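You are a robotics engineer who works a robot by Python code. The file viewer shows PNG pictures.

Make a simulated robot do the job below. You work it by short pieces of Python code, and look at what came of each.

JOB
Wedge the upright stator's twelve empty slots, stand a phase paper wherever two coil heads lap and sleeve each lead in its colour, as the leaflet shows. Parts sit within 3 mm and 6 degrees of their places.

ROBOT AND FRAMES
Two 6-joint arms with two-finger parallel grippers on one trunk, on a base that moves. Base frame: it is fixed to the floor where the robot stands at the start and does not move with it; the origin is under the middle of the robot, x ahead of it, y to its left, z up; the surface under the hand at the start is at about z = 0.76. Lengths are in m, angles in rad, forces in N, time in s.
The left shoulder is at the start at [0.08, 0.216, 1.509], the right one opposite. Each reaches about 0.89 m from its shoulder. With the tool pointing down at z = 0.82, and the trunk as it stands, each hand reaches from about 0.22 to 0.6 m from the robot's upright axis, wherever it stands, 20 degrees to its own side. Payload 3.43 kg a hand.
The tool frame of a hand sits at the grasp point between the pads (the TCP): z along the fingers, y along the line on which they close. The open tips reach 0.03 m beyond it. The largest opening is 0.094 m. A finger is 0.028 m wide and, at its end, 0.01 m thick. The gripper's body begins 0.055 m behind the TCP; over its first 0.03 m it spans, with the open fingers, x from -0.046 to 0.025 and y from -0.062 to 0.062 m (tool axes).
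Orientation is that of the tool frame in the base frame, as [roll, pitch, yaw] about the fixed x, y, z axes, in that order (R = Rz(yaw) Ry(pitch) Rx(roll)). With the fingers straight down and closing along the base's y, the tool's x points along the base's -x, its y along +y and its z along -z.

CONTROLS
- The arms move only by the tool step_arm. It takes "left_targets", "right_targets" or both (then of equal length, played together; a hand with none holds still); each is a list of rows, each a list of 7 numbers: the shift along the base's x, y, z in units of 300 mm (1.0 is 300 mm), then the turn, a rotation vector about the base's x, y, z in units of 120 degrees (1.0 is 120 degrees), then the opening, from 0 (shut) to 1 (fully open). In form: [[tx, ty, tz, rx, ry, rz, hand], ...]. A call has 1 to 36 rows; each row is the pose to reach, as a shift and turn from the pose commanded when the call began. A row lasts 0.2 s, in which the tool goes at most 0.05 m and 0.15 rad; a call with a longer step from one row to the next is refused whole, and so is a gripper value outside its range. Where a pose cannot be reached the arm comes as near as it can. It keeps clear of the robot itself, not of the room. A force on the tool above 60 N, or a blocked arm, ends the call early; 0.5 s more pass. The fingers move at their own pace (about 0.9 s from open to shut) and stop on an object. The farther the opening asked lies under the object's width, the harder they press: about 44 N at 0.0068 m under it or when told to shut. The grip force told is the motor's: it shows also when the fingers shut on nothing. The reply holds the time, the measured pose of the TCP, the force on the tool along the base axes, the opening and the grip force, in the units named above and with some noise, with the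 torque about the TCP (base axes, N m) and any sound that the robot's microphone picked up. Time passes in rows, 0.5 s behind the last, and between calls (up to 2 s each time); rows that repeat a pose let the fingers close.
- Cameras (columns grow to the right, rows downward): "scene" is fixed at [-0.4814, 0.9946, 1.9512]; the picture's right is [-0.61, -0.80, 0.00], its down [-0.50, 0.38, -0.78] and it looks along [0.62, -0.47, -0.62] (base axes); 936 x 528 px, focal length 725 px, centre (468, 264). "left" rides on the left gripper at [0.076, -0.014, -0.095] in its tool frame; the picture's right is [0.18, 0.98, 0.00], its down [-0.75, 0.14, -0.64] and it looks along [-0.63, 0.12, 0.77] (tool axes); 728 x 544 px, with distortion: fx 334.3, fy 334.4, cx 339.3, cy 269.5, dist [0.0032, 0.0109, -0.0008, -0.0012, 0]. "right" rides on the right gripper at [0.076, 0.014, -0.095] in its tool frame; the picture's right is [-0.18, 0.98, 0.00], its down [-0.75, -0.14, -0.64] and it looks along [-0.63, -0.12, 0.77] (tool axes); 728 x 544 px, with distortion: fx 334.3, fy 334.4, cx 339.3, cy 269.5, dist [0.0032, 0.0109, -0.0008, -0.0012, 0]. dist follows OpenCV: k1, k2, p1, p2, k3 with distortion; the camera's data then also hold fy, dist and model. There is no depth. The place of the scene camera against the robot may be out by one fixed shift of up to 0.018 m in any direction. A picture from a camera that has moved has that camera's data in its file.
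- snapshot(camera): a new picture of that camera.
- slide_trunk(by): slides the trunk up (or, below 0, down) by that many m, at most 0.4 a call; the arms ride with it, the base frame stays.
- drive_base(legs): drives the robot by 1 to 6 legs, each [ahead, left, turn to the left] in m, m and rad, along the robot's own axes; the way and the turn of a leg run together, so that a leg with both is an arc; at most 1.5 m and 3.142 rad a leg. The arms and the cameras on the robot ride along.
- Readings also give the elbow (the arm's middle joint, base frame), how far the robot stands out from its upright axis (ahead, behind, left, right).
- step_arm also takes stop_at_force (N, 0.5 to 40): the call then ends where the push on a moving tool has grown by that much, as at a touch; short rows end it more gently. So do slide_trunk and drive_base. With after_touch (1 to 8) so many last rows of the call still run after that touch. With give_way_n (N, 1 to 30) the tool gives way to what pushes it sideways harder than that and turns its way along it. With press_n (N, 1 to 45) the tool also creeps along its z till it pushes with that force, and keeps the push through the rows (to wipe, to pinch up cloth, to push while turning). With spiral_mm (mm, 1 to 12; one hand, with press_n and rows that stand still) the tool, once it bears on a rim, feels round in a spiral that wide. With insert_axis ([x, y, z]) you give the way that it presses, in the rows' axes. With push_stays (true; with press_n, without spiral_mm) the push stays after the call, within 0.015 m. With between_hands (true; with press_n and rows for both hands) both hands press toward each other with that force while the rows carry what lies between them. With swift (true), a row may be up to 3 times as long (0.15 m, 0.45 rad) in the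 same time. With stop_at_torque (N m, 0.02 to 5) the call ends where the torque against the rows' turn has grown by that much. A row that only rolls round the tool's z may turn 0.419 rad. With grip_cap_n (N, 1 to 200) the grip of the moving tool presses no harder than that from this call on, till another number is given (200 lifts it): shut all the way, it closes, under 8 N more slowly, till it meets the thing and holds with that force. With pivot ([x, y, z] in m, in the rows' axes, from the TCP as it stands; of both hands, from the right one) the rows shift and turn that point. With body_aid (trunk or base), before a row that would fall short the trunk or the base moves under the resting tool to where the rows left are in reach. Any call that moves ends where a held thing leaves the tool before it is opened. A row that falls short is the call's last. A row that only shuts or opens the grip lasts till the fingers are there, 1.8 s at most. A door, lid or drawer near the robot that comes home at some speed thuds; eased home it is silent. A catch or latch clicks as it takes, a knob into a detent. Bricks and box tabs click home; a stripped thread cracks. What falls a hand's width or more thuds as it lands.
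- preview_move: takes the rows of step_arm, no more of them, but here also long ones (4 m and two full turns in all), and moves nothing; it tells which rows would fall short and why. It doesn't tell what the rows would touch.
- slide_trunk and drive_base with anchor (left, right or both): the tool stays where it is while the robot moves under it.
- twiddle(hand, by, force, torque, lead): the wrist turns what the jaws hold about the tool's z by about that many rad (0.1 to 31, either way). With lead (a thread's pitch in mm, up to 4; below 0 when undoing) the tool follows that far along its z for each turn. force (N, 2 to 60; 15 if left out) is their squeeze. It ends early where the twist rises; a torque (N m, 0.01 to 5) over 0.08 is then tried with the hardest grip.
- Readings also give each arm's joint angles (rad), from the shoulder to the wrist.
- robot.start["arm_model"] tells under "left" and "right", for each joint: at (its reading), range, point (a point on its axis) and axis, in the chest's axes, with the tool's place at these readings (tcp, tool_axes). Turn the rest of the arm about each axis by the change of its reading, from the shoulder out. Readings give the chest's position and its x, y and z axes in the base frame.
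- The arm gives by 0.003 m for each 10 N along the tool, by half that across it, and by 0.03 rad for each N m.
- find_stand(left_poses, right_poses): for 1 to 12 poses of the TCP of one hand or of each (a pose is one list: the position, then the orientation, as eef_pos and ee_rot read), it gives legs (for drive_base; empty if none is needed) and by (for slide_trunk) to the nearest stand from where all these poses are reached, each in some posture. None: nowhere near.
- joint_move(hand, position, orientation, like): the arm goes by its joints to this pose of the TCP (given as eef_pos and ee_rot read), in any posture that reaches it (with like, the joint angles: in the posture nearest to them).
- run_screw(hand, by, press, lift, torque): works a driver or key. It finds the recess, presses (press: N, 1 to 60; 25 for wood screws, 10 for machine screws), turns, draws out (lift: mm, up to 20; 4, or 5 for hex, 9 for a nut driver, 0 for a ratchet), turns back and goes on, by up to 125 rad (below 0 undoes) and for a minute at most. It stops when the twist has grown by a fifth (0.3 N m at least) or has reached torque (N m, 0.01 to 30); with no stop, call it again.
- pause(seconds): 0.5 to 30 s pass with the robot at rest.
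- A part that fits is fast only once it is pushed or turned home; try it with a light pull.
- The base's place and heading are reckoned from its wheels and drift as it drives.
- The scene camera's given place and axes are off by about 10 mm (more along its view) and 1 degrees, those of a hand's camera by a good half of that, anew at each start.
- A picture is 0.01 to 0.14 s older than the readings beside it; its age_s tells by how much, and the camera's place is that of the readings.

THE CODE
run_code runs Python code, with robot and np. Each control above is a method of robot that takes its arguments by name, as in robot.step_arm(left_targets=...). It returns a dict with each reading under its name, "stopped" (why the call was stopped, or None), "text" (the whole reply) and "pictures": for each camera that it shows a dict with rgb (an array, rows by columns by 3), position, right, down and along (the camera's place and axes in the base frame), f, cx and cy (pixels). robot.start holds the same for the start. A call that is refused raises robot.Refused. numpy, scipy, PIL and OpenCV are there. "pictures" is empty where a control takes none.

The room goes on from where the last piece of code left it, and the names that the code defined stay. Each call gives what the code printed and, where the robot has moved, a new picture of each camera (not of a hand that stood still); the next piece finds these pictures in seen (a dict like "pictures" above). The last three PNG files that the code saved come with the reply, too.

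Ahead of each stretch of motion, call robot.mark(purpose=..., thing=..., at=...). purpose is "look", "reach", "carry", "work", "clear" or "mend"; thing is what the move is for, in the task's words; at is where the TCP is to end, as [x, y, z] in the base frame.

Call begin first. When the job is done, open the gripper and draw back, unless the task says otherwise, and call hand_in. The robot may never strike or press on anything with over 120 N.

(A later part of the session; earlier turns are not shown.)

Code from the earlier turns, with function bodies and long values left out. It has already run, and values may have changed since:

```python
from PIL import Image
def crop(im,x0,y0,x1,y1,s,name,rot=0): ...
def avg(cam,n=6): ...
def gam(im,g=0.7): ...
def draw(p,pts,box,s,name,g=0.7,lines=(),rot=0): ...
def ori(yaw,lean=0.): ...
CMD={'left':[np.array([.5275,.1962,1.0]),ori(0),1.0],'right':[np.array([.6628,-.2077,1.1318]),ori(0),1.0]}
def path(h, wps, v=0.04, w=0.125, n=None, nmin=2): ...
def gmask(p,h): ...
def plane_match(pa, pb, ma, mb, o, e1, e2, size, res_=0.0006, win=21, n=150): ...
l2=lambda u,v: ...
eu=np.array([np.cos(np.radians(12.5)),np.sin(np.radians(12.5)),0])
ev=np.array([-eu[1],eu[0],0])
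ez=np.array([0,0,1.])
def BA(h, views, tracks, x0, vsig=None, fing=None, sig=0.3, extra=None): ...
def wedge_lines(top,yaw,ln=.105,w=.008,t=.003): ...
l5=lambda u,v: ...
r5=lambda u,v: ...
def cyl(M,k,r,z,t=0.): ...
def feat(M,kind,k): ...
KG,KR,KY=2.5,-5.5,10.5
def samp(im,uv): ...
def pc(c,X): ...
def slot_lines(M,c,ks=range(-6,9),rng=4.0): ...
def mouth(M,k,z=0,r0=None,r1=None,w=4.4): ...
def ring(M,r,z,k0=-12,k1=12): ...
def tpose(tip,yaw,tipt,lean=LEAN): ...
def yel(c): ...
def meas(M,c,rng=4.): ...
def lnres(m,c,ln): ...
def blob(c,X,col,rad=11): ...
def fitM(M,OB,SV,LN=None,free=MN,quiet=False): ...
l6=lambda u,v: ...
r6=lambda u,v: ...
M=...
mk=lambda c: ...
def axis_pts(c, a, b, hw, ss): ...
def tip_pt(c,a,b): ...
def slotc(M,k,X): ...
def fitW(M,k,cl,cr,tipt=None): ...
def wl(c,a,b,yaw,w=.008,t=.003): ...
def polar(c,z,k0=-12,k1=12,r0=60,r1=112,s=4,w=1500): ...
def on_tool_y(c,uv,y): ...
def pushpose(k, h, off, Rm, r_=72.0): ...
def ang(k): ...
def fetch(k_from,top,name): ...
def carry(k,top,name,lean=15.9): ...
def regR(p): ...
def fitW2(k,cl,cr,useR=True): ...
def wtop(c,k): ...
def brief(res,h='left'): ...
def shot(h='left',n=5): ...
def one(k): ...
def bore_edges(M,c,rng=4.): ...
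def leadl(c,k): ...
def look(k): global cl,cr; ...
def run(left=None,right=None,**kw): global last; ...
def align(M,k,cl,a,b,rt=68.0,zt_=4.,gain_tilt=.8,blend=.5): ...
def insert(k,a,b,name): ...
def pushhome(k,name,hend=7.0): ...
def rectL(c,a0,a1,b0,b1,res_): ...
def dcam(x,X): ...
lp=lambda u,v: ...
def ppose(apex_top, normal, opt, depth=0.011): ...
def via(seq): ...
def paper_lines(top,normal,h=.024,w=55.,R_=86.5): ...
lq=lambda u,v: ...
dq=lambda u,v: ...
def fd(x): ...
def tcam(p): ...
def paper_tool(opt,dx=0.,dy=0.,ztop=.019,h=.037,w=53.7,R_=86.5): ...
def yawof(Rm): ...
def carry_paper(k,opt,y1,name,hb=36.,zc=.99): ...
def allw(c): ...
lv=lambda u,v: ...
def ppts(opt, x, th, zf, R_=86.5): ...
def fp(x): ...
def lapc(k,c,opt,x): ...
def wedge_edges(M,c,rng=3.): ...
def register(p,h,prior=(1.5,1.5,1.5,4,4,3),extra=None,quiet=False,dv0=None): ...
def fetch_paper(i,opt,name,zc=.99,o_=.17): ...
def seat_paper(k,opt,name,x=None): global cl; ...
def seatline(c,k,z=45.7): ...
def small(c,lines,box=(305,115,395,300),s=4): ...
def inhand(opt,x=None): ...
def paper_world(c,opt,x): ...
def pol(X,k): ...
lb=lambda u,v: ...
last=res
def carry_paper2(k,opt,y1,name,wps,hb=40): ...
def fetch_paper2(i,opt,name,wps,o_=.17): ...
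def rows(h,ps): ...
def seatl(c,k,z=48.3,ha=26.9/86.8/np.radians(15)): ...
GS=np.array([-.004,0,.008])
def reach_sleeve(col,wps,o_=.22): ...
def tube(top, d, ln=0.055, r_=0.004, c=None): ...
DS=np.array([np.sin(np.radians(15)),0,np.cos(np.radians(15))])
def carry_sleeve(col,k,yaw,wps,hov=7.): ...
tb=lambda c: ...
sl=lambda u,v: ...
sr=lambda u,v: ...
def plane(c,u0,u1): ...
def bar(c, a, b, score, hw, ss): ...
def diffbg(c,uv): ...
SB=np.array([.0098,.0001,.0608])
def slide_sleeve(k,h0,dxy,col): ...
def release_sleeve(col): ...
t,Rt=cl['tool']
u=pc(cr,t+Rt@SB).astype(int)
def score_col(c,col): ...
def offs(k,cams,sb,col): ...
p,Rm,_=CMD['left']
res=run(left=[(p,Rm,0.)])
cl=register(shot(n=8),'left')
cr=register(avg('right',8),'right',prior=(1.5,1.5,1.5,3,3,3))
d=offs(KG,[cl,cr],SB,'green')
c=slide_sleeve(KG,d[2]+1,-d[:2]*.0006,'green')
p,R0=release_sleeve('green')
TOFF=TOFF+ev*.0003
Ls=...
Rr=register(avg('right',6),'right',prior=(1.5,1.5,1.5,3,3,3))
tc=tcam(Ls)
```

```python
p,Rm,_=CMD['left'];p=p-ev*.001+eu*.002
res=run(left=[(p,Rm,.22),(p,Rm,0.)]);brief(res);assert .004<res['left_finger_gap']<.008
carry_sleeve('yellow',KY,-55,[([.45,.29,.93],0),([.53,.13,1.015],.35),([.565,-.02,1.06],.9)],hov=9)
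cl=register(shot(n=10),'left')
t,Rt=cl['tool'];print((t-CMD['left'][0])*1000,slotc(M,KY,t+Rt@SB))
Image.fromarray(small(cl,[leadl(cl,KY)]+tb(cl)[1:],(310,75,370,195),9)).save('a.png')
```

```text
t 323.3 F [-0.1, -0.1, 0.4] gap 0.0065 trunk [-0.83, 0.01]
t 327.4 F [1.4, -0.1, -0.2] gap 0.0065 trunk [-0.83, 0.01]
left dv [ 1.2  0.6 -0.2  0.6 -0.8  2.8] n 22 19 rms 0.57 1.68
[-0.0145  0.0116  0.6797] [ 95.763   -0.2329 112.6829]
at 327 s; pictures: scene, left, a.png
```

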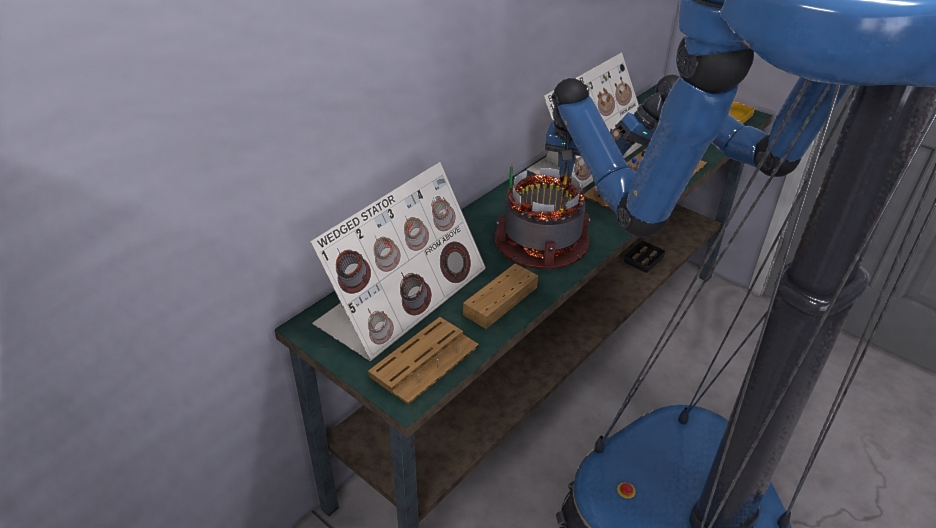

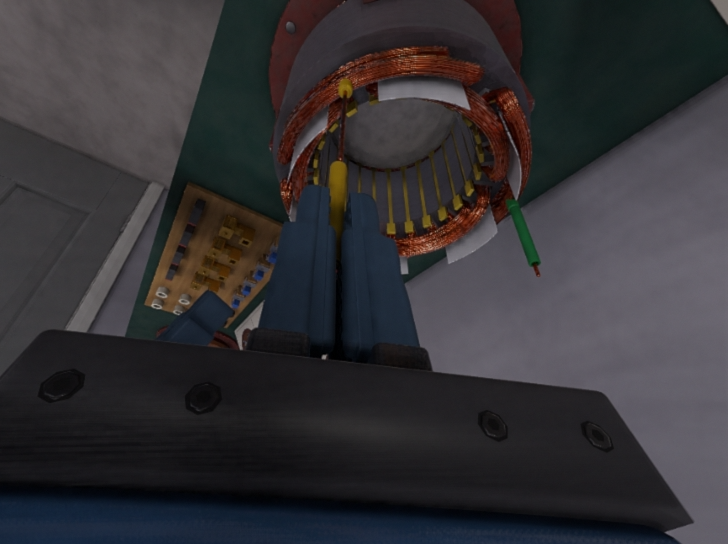

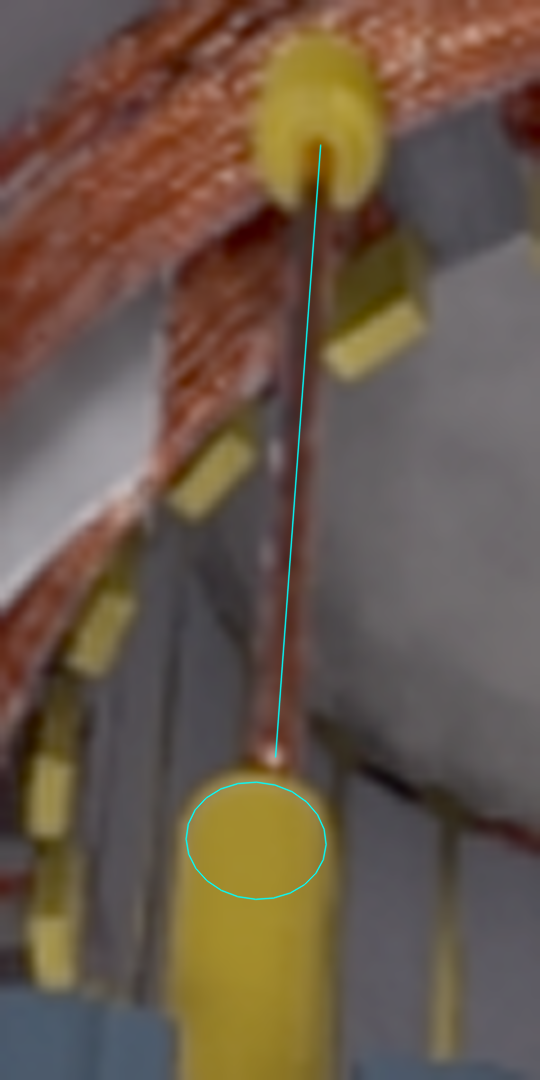

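```python
SB=SB+np.array([.0005,0,0])
d=(t+Rt@SB-cyl(M,KY,M['Rl'],M['hl']))*1000;print(d)
p,Rm,_=CMD['left'];p=p+np.r_[-d[:2]*.001*.72,-.006]
robot.mark(purpose='work',thing='yellow sleeve onto the yellow lead',at=list(map(float,p-[0,0,.07])))
res=run(left=[(p,Rm,0.),(p,Rm,0.)]);brief(res)
cl=register(shot(n=10),'left');t,Rt=cl['tool']
d=(t+Rt@SB-cyl(M,KY,M['Rl'],M['hl']))*1000;print(d)
Image.fromarray(small(cl,[leadl(cl,KY)]+tb(cl)[1:],(315,80,365,190),7)).save('a.png')
```

```text
[-1.8656  1.145   9.2622]
t 327.8 F [-0.3, 0.0, -0.4] gap 0.0065 trunk [-0.83, 0.01]
left dv [ 0.9 -0.6  0.6  1.5 -0.6  1.1] n 22 19 rms 0.48 1.44
[-0.0028 -0.6708  2.4328]
at 328 s; pictures: scene, left, a.png
```

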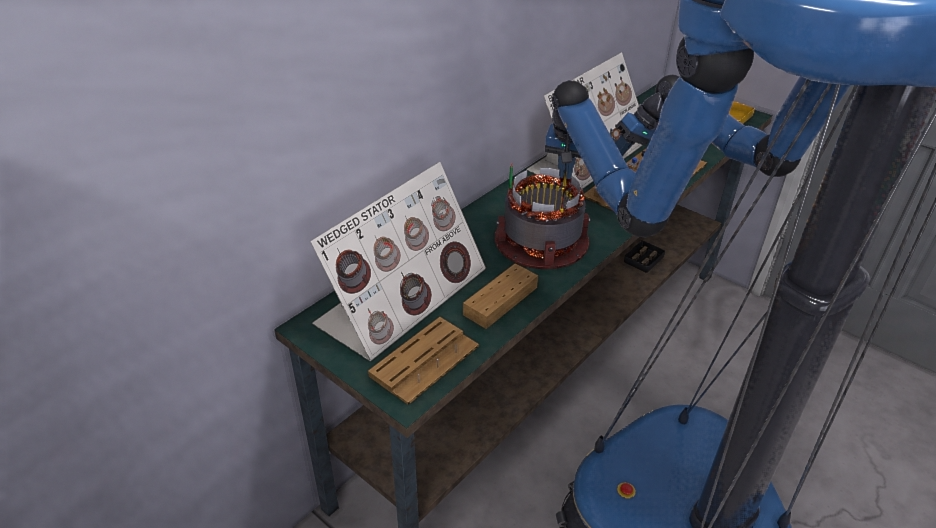

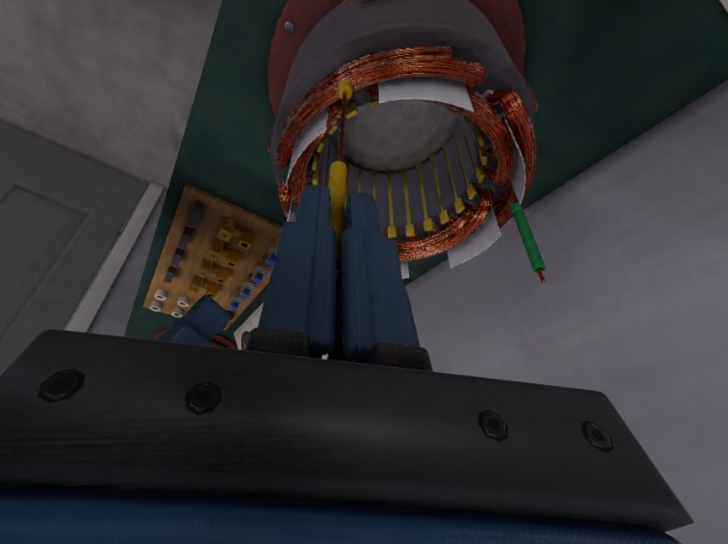

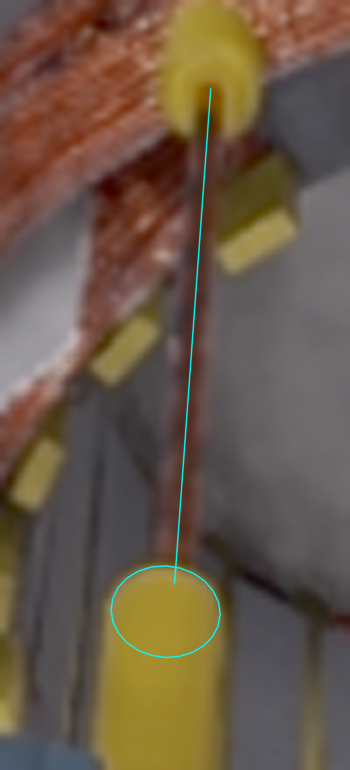

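```python
c=slide_sleeve(KY,d[2]+.5,-d[:2]*.0007,'yellow')
Image.fromarray(small(c,[],(300,120,380,210),6)).save('a.png')
```

```text
t 329.2 F [0.0, -1.0, 1.1] gap 0.0065 trunk [-0.83, 0.01] stopped in row 4 (left hand): the force on the tool changed by as much as was asked; the commanded pose now lies on the row's line, as far along as the tool got
Traceback (most recent call last):
  File "code81", line 2, in <module>
    c=slide_sleeve(KY,d[2]+.5,-d[:2]*.0007,'yellow')
  File "code74", line 4, in slide_sleeve
    res=run(left=[(p-[0,0,z/1000],Rm,0.) for z in(1,3,6,10,14)],stop_at_force=4);brief(res);assert not res['stopped']
                                                                                                   ^^^^^^^^^^^^^^^^^^
AssertionError
at 329 s; pictures: scene, left
```

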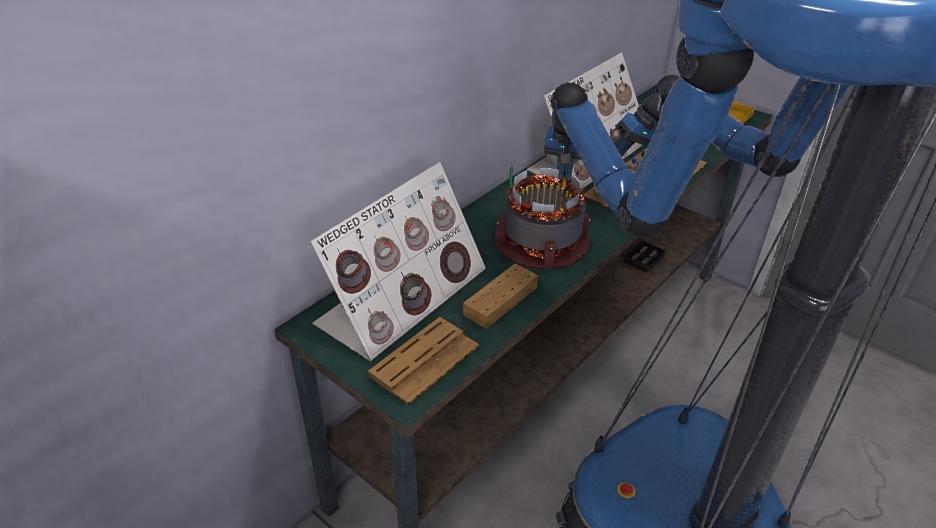

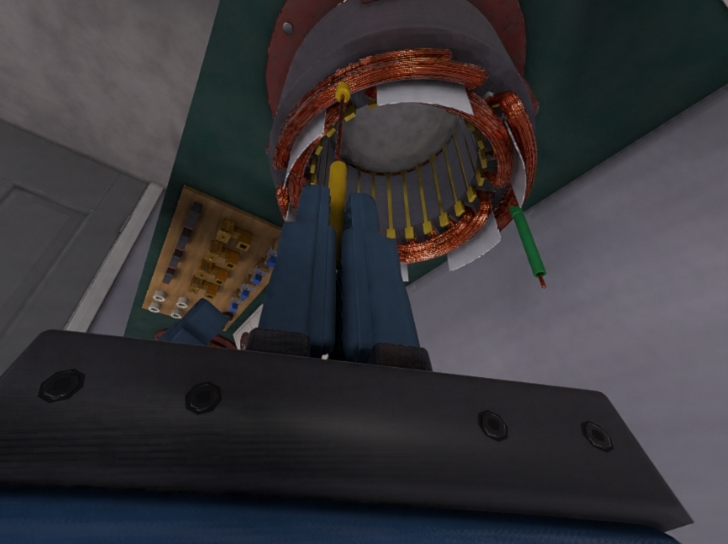

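```python
print(last['left_force'],last['left_moment'])
cl=register(shot(n=10),'left');t,Rt=cl['tool']
d=(t+Rt@SB-cyl(M,KY,M['Rl'],M['hl']))*1000;print(d,(t-CMD['left'][0])*1000)
Image.fromarray(small(cl,[leadl(cl,KY)]+tb(cl)[1:],(315,80,365,190),8)).save('a.png')
```

```text
[0.0, -1.0, 1.1] [-0.06, 0.03, 0.01]
left dv [-0.7 -0.9  0.4  0.2  0.5  1. ] n 24 17 rms 0.53 1.54
[ 1.012  -0.1821 -1.4561] [ 1.6156 -0.9165  0.9478]
at 329 s; pictures: a.png
```

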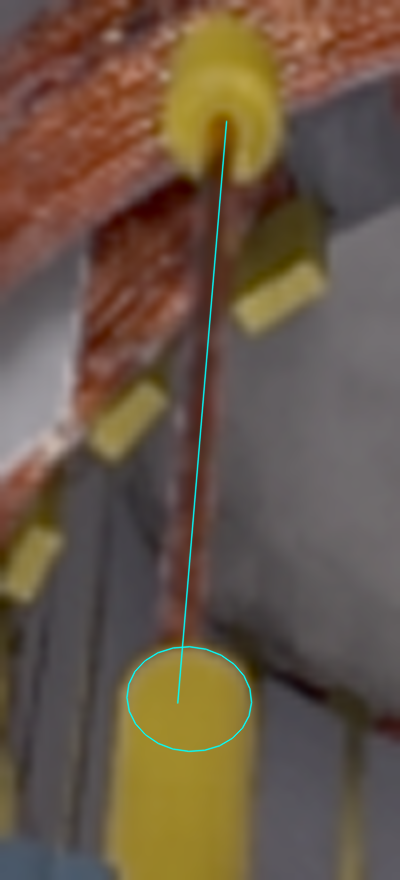

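```python
p,Rm,_=CMD['left'];p=p+[-.0007,-.0006,0]
res=run(left=[(p-[0,0,z/1000],Rm,0.) for z in(0,1,3,6,10)],stop_at_force=5);brief(res);print(res['left_moment']);assert not res['stopped']
dep=M['hl']-M['hc']-1.2
res=run(left=[(p-[0,0,z/1000],Rm,0.) for z in list(np.linspace(10,dep-3,12)[1:])+[dep,dep+2,dep+4]],stop_at_force=12);brief(res);print(res['left_moment'])
c=register(shot(n=6),'left');t,Rt=c['tool'];print('lower end',slotc(M,KY,t+Rt@SB).round(1))
Image.fromarray(small(c,[],(300,120,380,210),6)).save('a.png')
```

```text
t 330.6 F [2.3, -2.3, -0.7] gap 0.0065 trunk [-0.83, 0.01] stopped in row 5 (left hand): the force on the tool changed by as much as was asked; the commanded pose now lies on the row's line, as far along as the tool got
[-0.1, -0.11, 0.03]
Traceback (most recent call last):
  File "code83", line 3, in <module>
    res=run(left=[(p-[0,0,z/1000],Rm,0.) for z in(0,1,3,6,10)],stop_at_force=5);brief(res);print(res['left_moment']);assert not res['stopped']
                                                                                                                            ^^^^^^^^^^^^^^^^^^
AssertionError
at 331 s; pictures: scene
```

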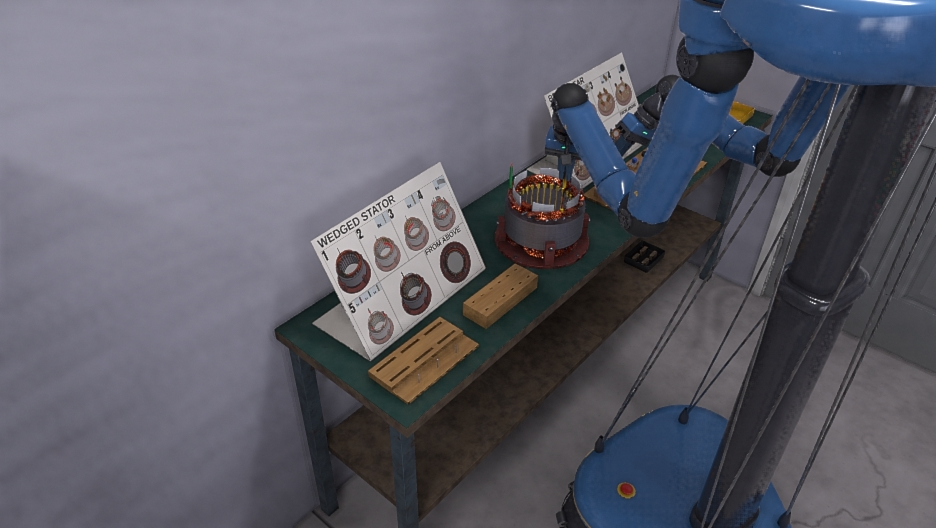

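```python
cl=register(shot(n=10),'left');t,Rt=cl['tool']
d=(t+Rt@SB-cyl(M,KY,M['Rl'],M['hl']))*1000;print(d,(t-CMD['left'][0])*1000)
Sc=avg('scene',10)
Image.fromarray(np.hstack([small(cl,[leadl(cl,KY)]+tb(cl)[1:],(315,80,365,190),8),small(cl,[],(315,80,365,190),8),small(Sc,[],(545,160,589,215),16)])).save('a.png')
```

```text
left dv [ 0.6 -0.6  0.6  0.  -0.   3.8] n 24 17 rms 0.48 1.59
[ 0.2861 -0.7963 -2.2695] [ 1.3436 -0.8435  1.201 ]
at 331 s; pictures: a.png
```

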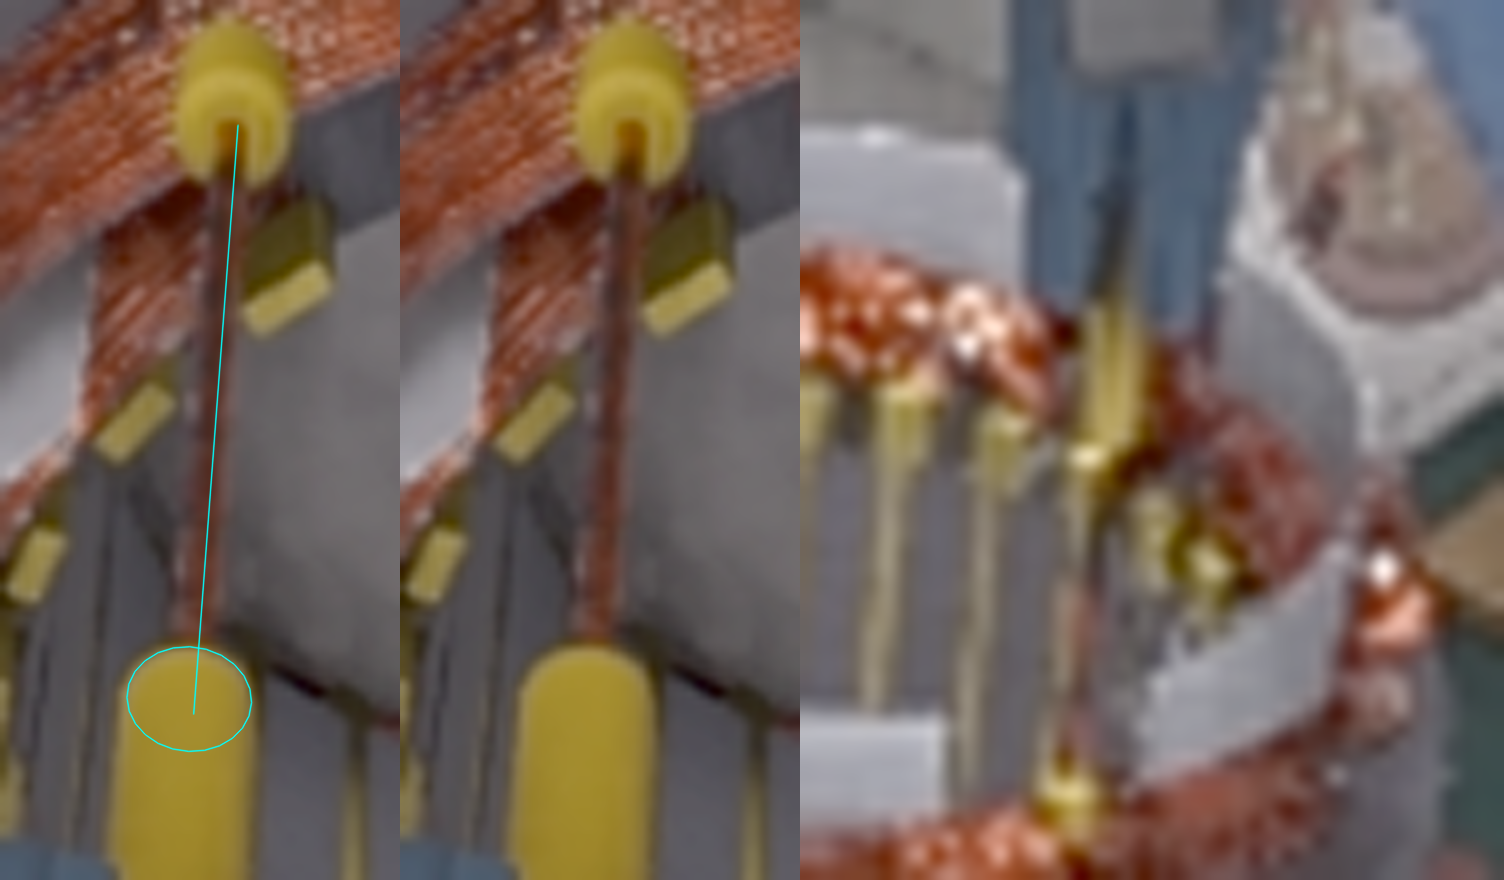

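```python
p,Rm,_=CMD['left'];p=p+[.0011,-.0010,0]
res=run(left=[(p-[0,0,z/1000],Rm,0.) for z in(-.5,0,2,5,9)],stop_at_force=6);brief(res);print(res['left_moment'])
cl=register(shot(n=6),'left');t,Rt=cl['tool']
d=(t+Rt@SB-cyl(M,KY,M['Rl'],M['hl']))*1000;print(d)
```

```text
t 332.0 F [0.9, 0.7, -0.2] gap 0.0065 trunk [-0.83, 0.01]
[0.0, -0.01, 0.0]
left dv [ 1.  -0.4  0.7  0.9 -0.2  0.9] n 24 16 rms 0.52 1.14
[  1.1396  -0.8911 -11.7596]
at 332 s; pictures: scene, left
```

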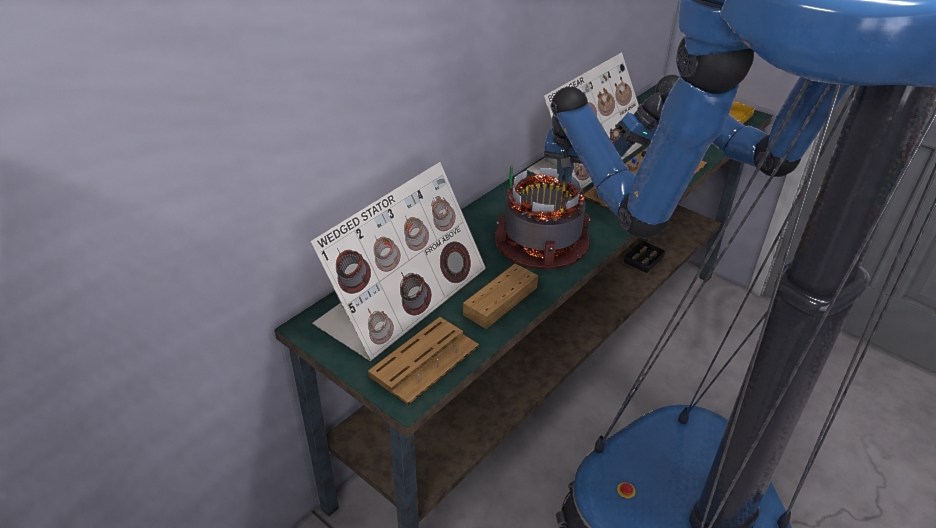

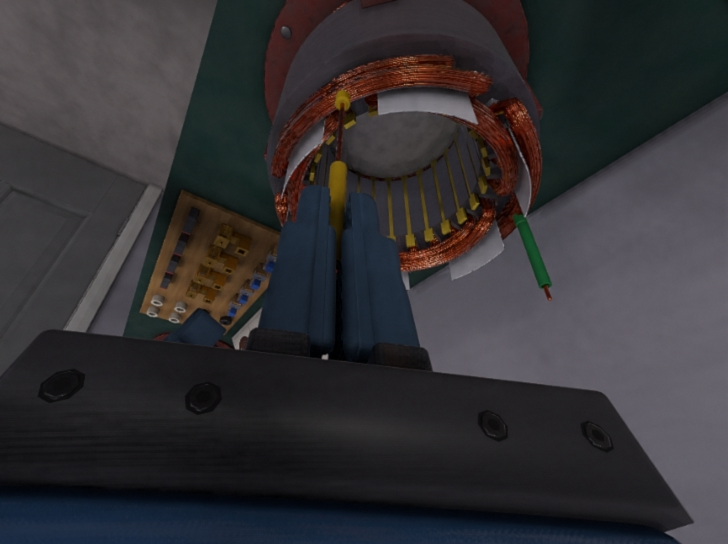

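```python
p,Rm,_=CMD['left'];dep=M['hl']-M['hc']+d[2]+1.5
res=run(left=[(p-[0,0,z/1000],Rm,0.) for z in list(np.linspace(0,dep-3,12)[1:])+[dep,dep+2,dep+4]],stop_at_force=12);brief(res);print(res['left_moment'])
c=register(shot(n=6),'left');t,Rt=c['tool'];print('lower end',slotc(M,KY,t+Rt@SB).round(1))
Image.fromarray(small(c,[],(300,120,380,210),6)).save('a.png')
```

```text
t 335.0 F [0.0, -0.1, 9.1] gap 0.0065 trunk [-0.83, 0.01]
[0.05, 0.05, -0.01]
left dv [ 0.5  0.4  0.5 -0.7  1.9 -0.6] n 26 9 rms 0.4 1.2
lower end [92.6  0.1 36.7]
at 335 s; pictures: scene, left, a.png
```

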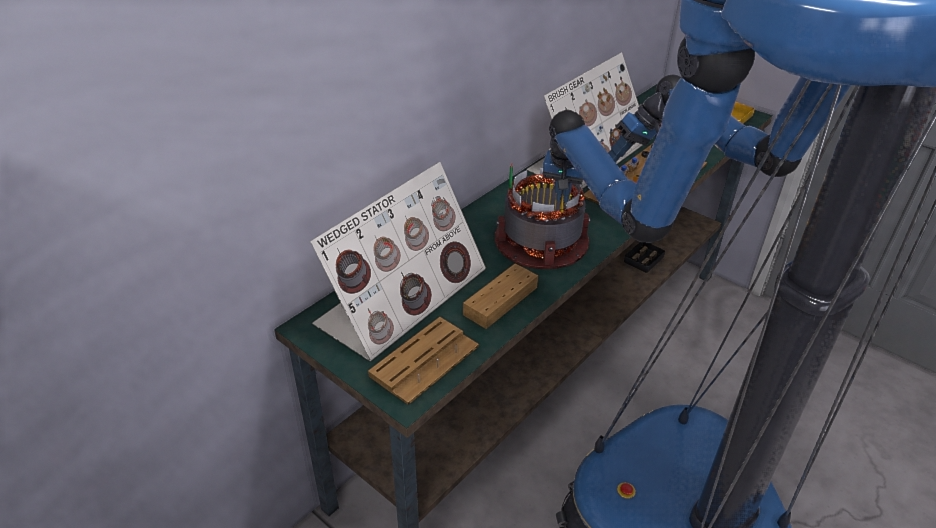

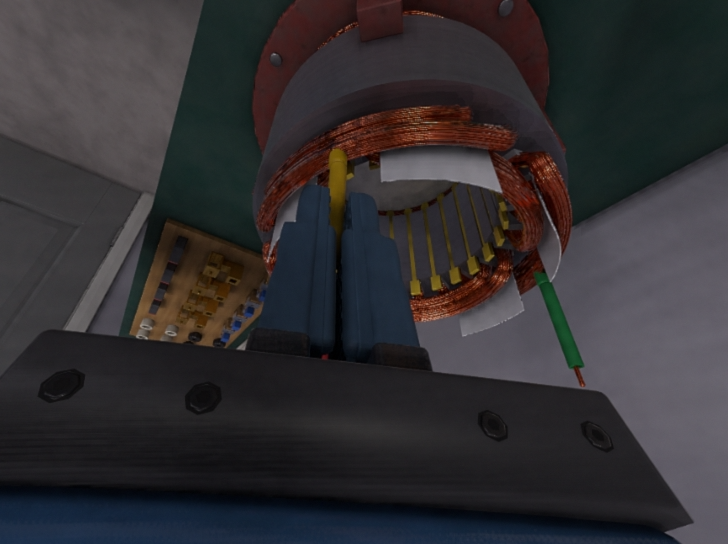

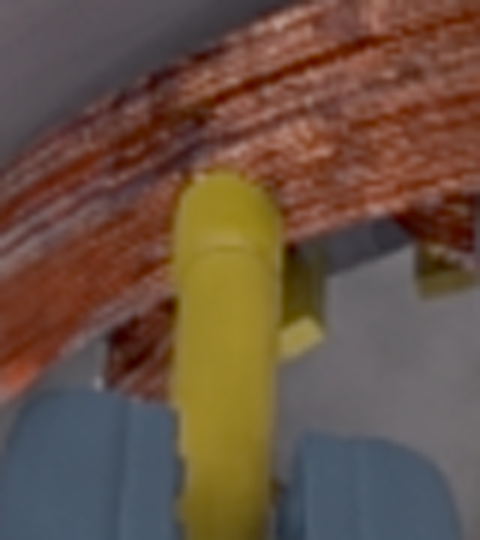

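```python
p,R0=release_sleeve('yellow')
e_=(np.array([.60,-.065,1.075]),ori(-42,6),1.)
robot.mark(purpose='clear',thing='yellow sleeve',at=list(map(float,e_[0])))
ps=path('left',[(p-R0[:,2]*.03,R0,.22),(p-R0[:,2]*.055+[0,0,.003],R0,.22),e_],v=.03)+[e_,e_]
tx=robot.preview_move(left_targets=rows('left',ps))['text'];print(tx)
res=run(left=ps);brief(res)
cf=register(shot(n=12),'left');crf=register(avg('right',10),'right',prior=(1.5,1.5,1.5,3,3,3))
KS=[-7.5,-3.5,.5,4.5,8.5,12.5]
draw(cf,[],(190,20,500,320),4.5,'a.png',.6,[seatl(cf,k) for k in KS])
```

```text
t 336.0 F [0.4, 0.4, -0.5] gap 0.0202 trunk [-0.83, 0.01]
every row is in reach
t 337.7 F [0.2, -0.2, 0.4] gap 0.094 trunk [-0.83, 0.01]
left dv [ 1.3 -0.9 -1.3  1.6  0.  -0.9] n 13 24 rms 0.83 1.03
right dv [-0.3 -1.4  1.5  0.9 -0.4  0.3] n 45 7 rms 0.36 0.55
at 338 s; pictures: scene, left, a.png
```

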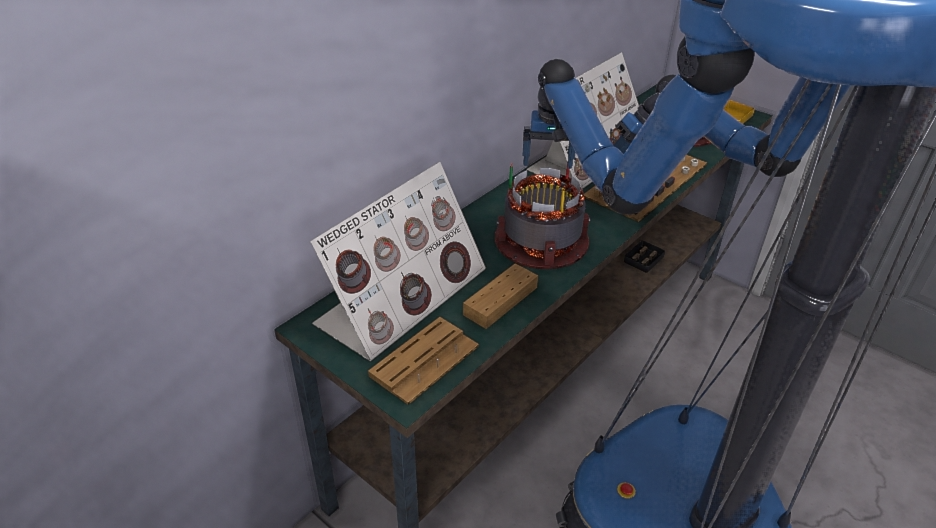

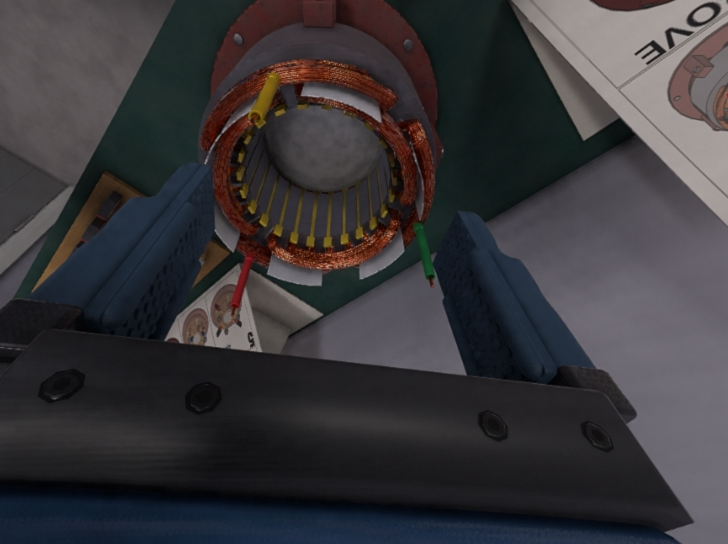

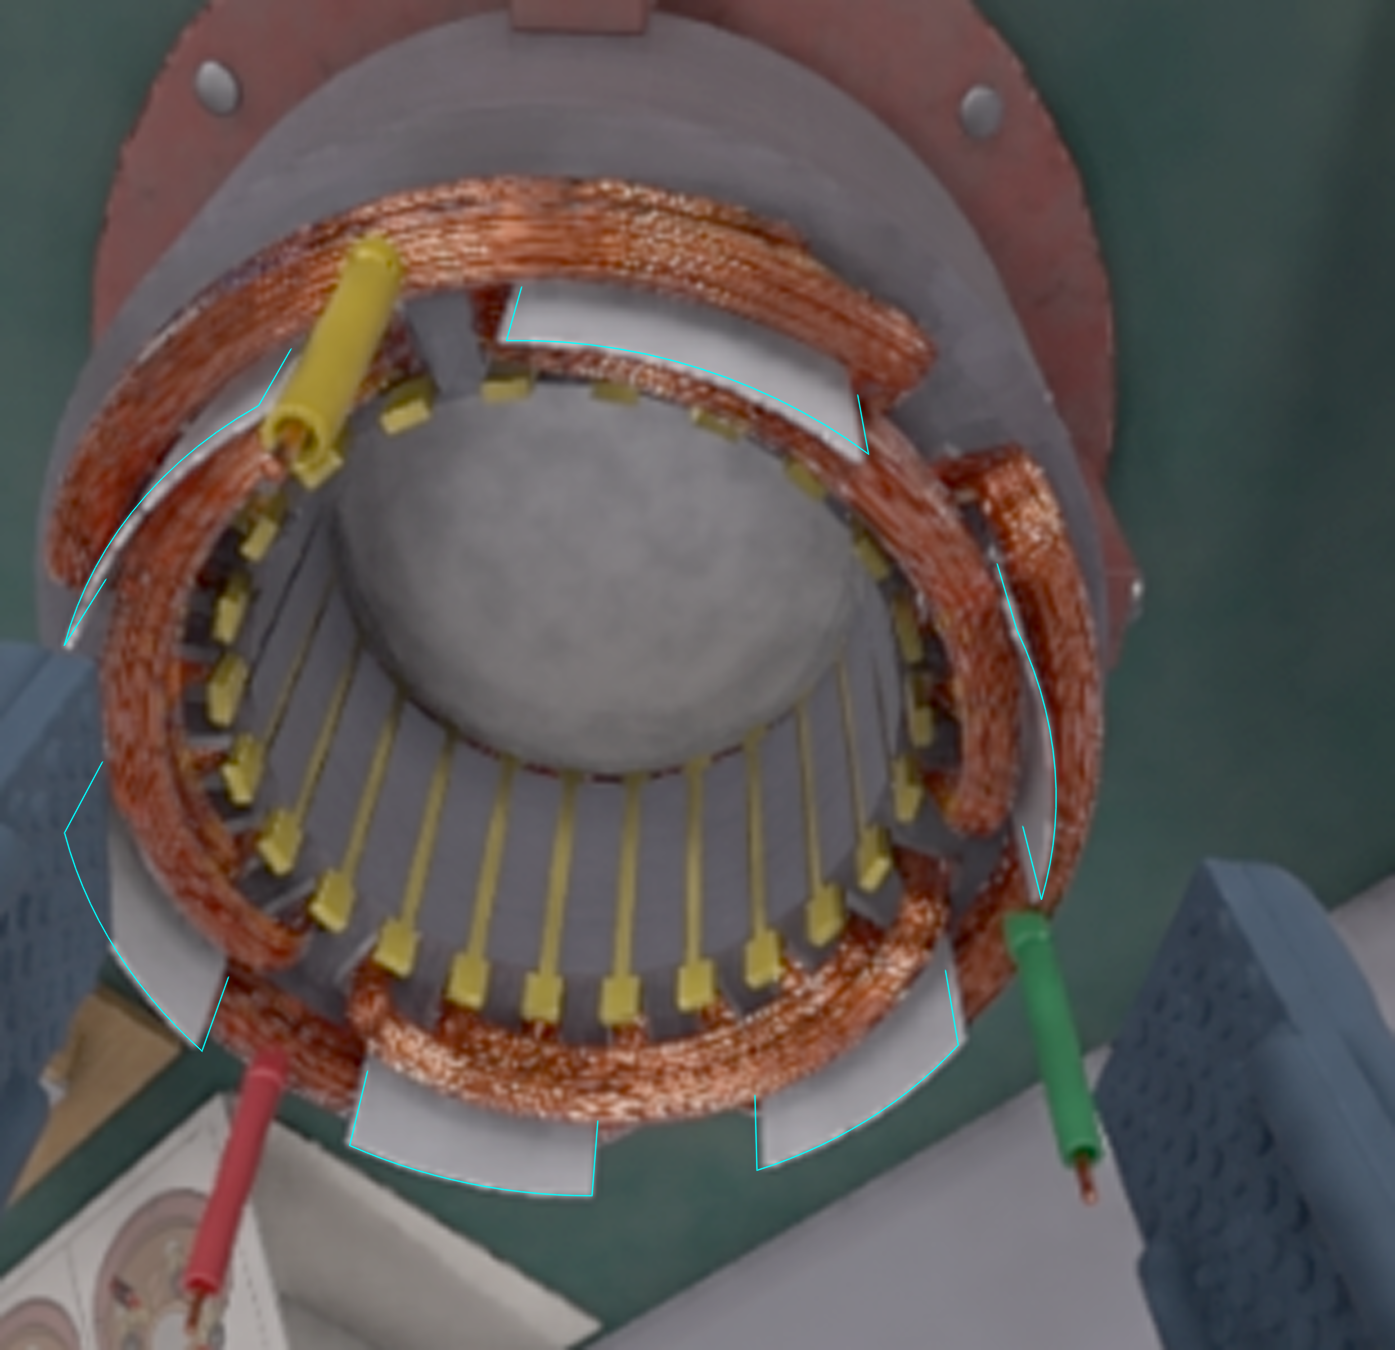

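```python
eL=(np.array([.53,.06,1.06]),ori(-30,10),1.)
pr,Rr_,_=CMD['right'];eR=(pr+[-.035,-.055,.035],Rr_,1.)
pl=path('left',[eL],n=7);prr=path('right',[(pr+[-.015,-.025,.015],Rr_,0.),eR],n=7)
print(robot.preview_move(left_targets=rows('left',pl),right_targets=rows('right',prr))['text'])
robot.mark(purpose='clear',thing='finished stator',at=list(map(float,eL[0])))
res=run(left=pl+[eL],right=prr+[eR]);brief(res);brief(res,'right')
crop(gam(avg('scene',6)['rgb']),350,140,630,410,4,'a.png')
```

```text
every row is in reach
t 339.6 F [0.1, 0.4, -1.0] gap 0.094 trunk [-0.83, 0.01]
t 339.6 F [-0.3, 0.5, -0.3] gap 0.0938 trunk [-0.83, 0.01]
at 340 s; pictures: scene, right, left, a.png
```

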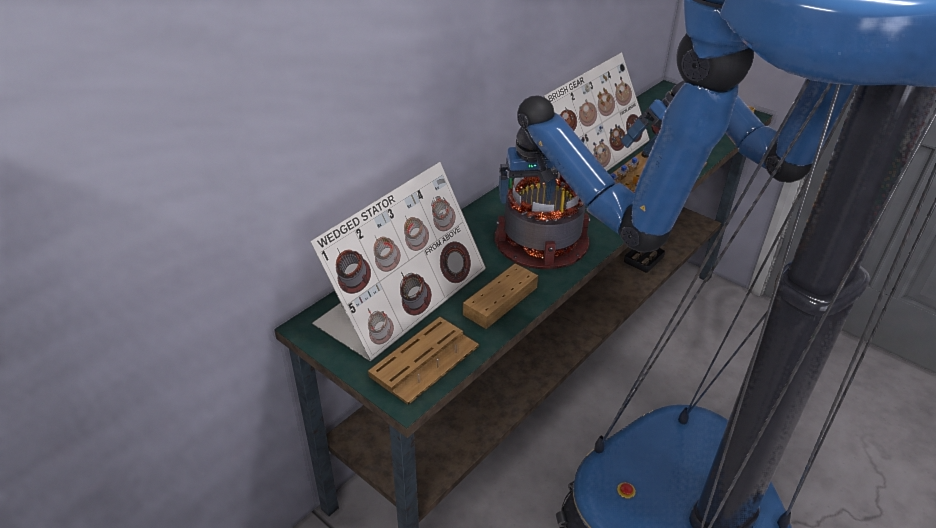

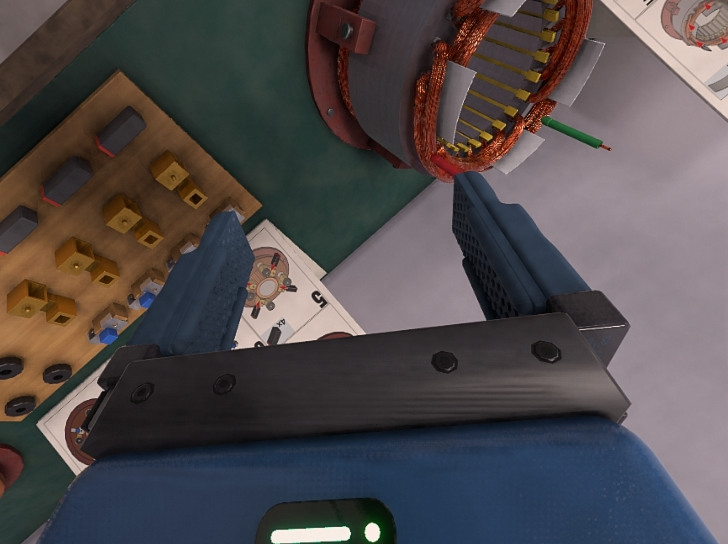

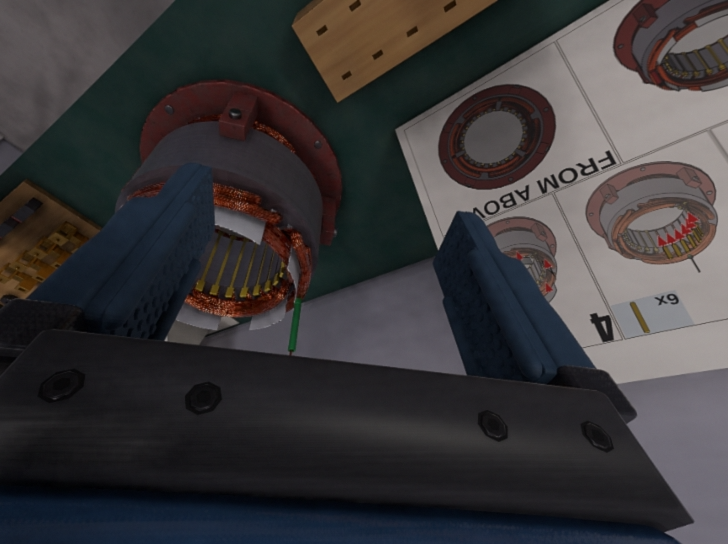

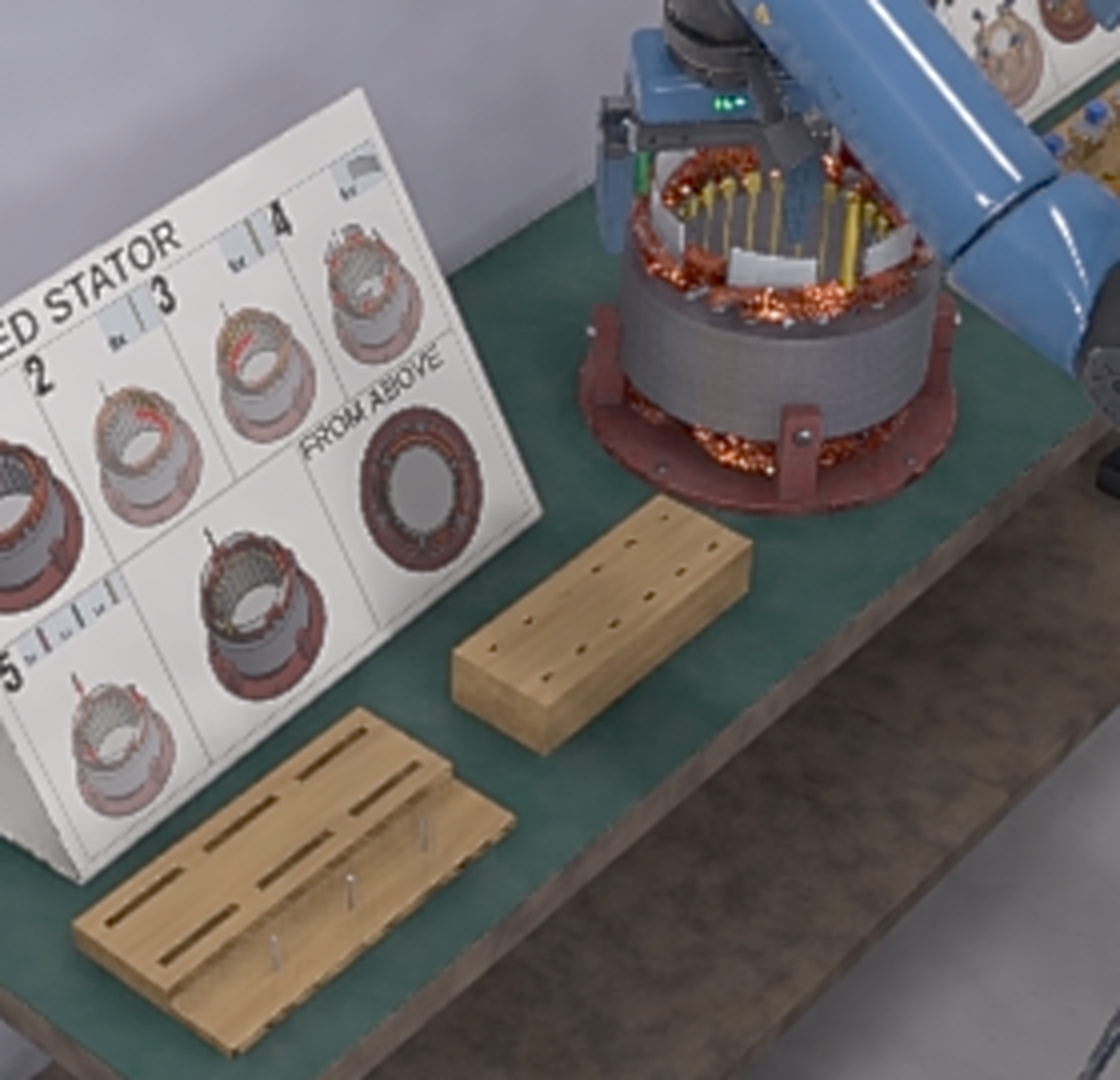

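Request:
hand_in()

```text
Handed in.
```

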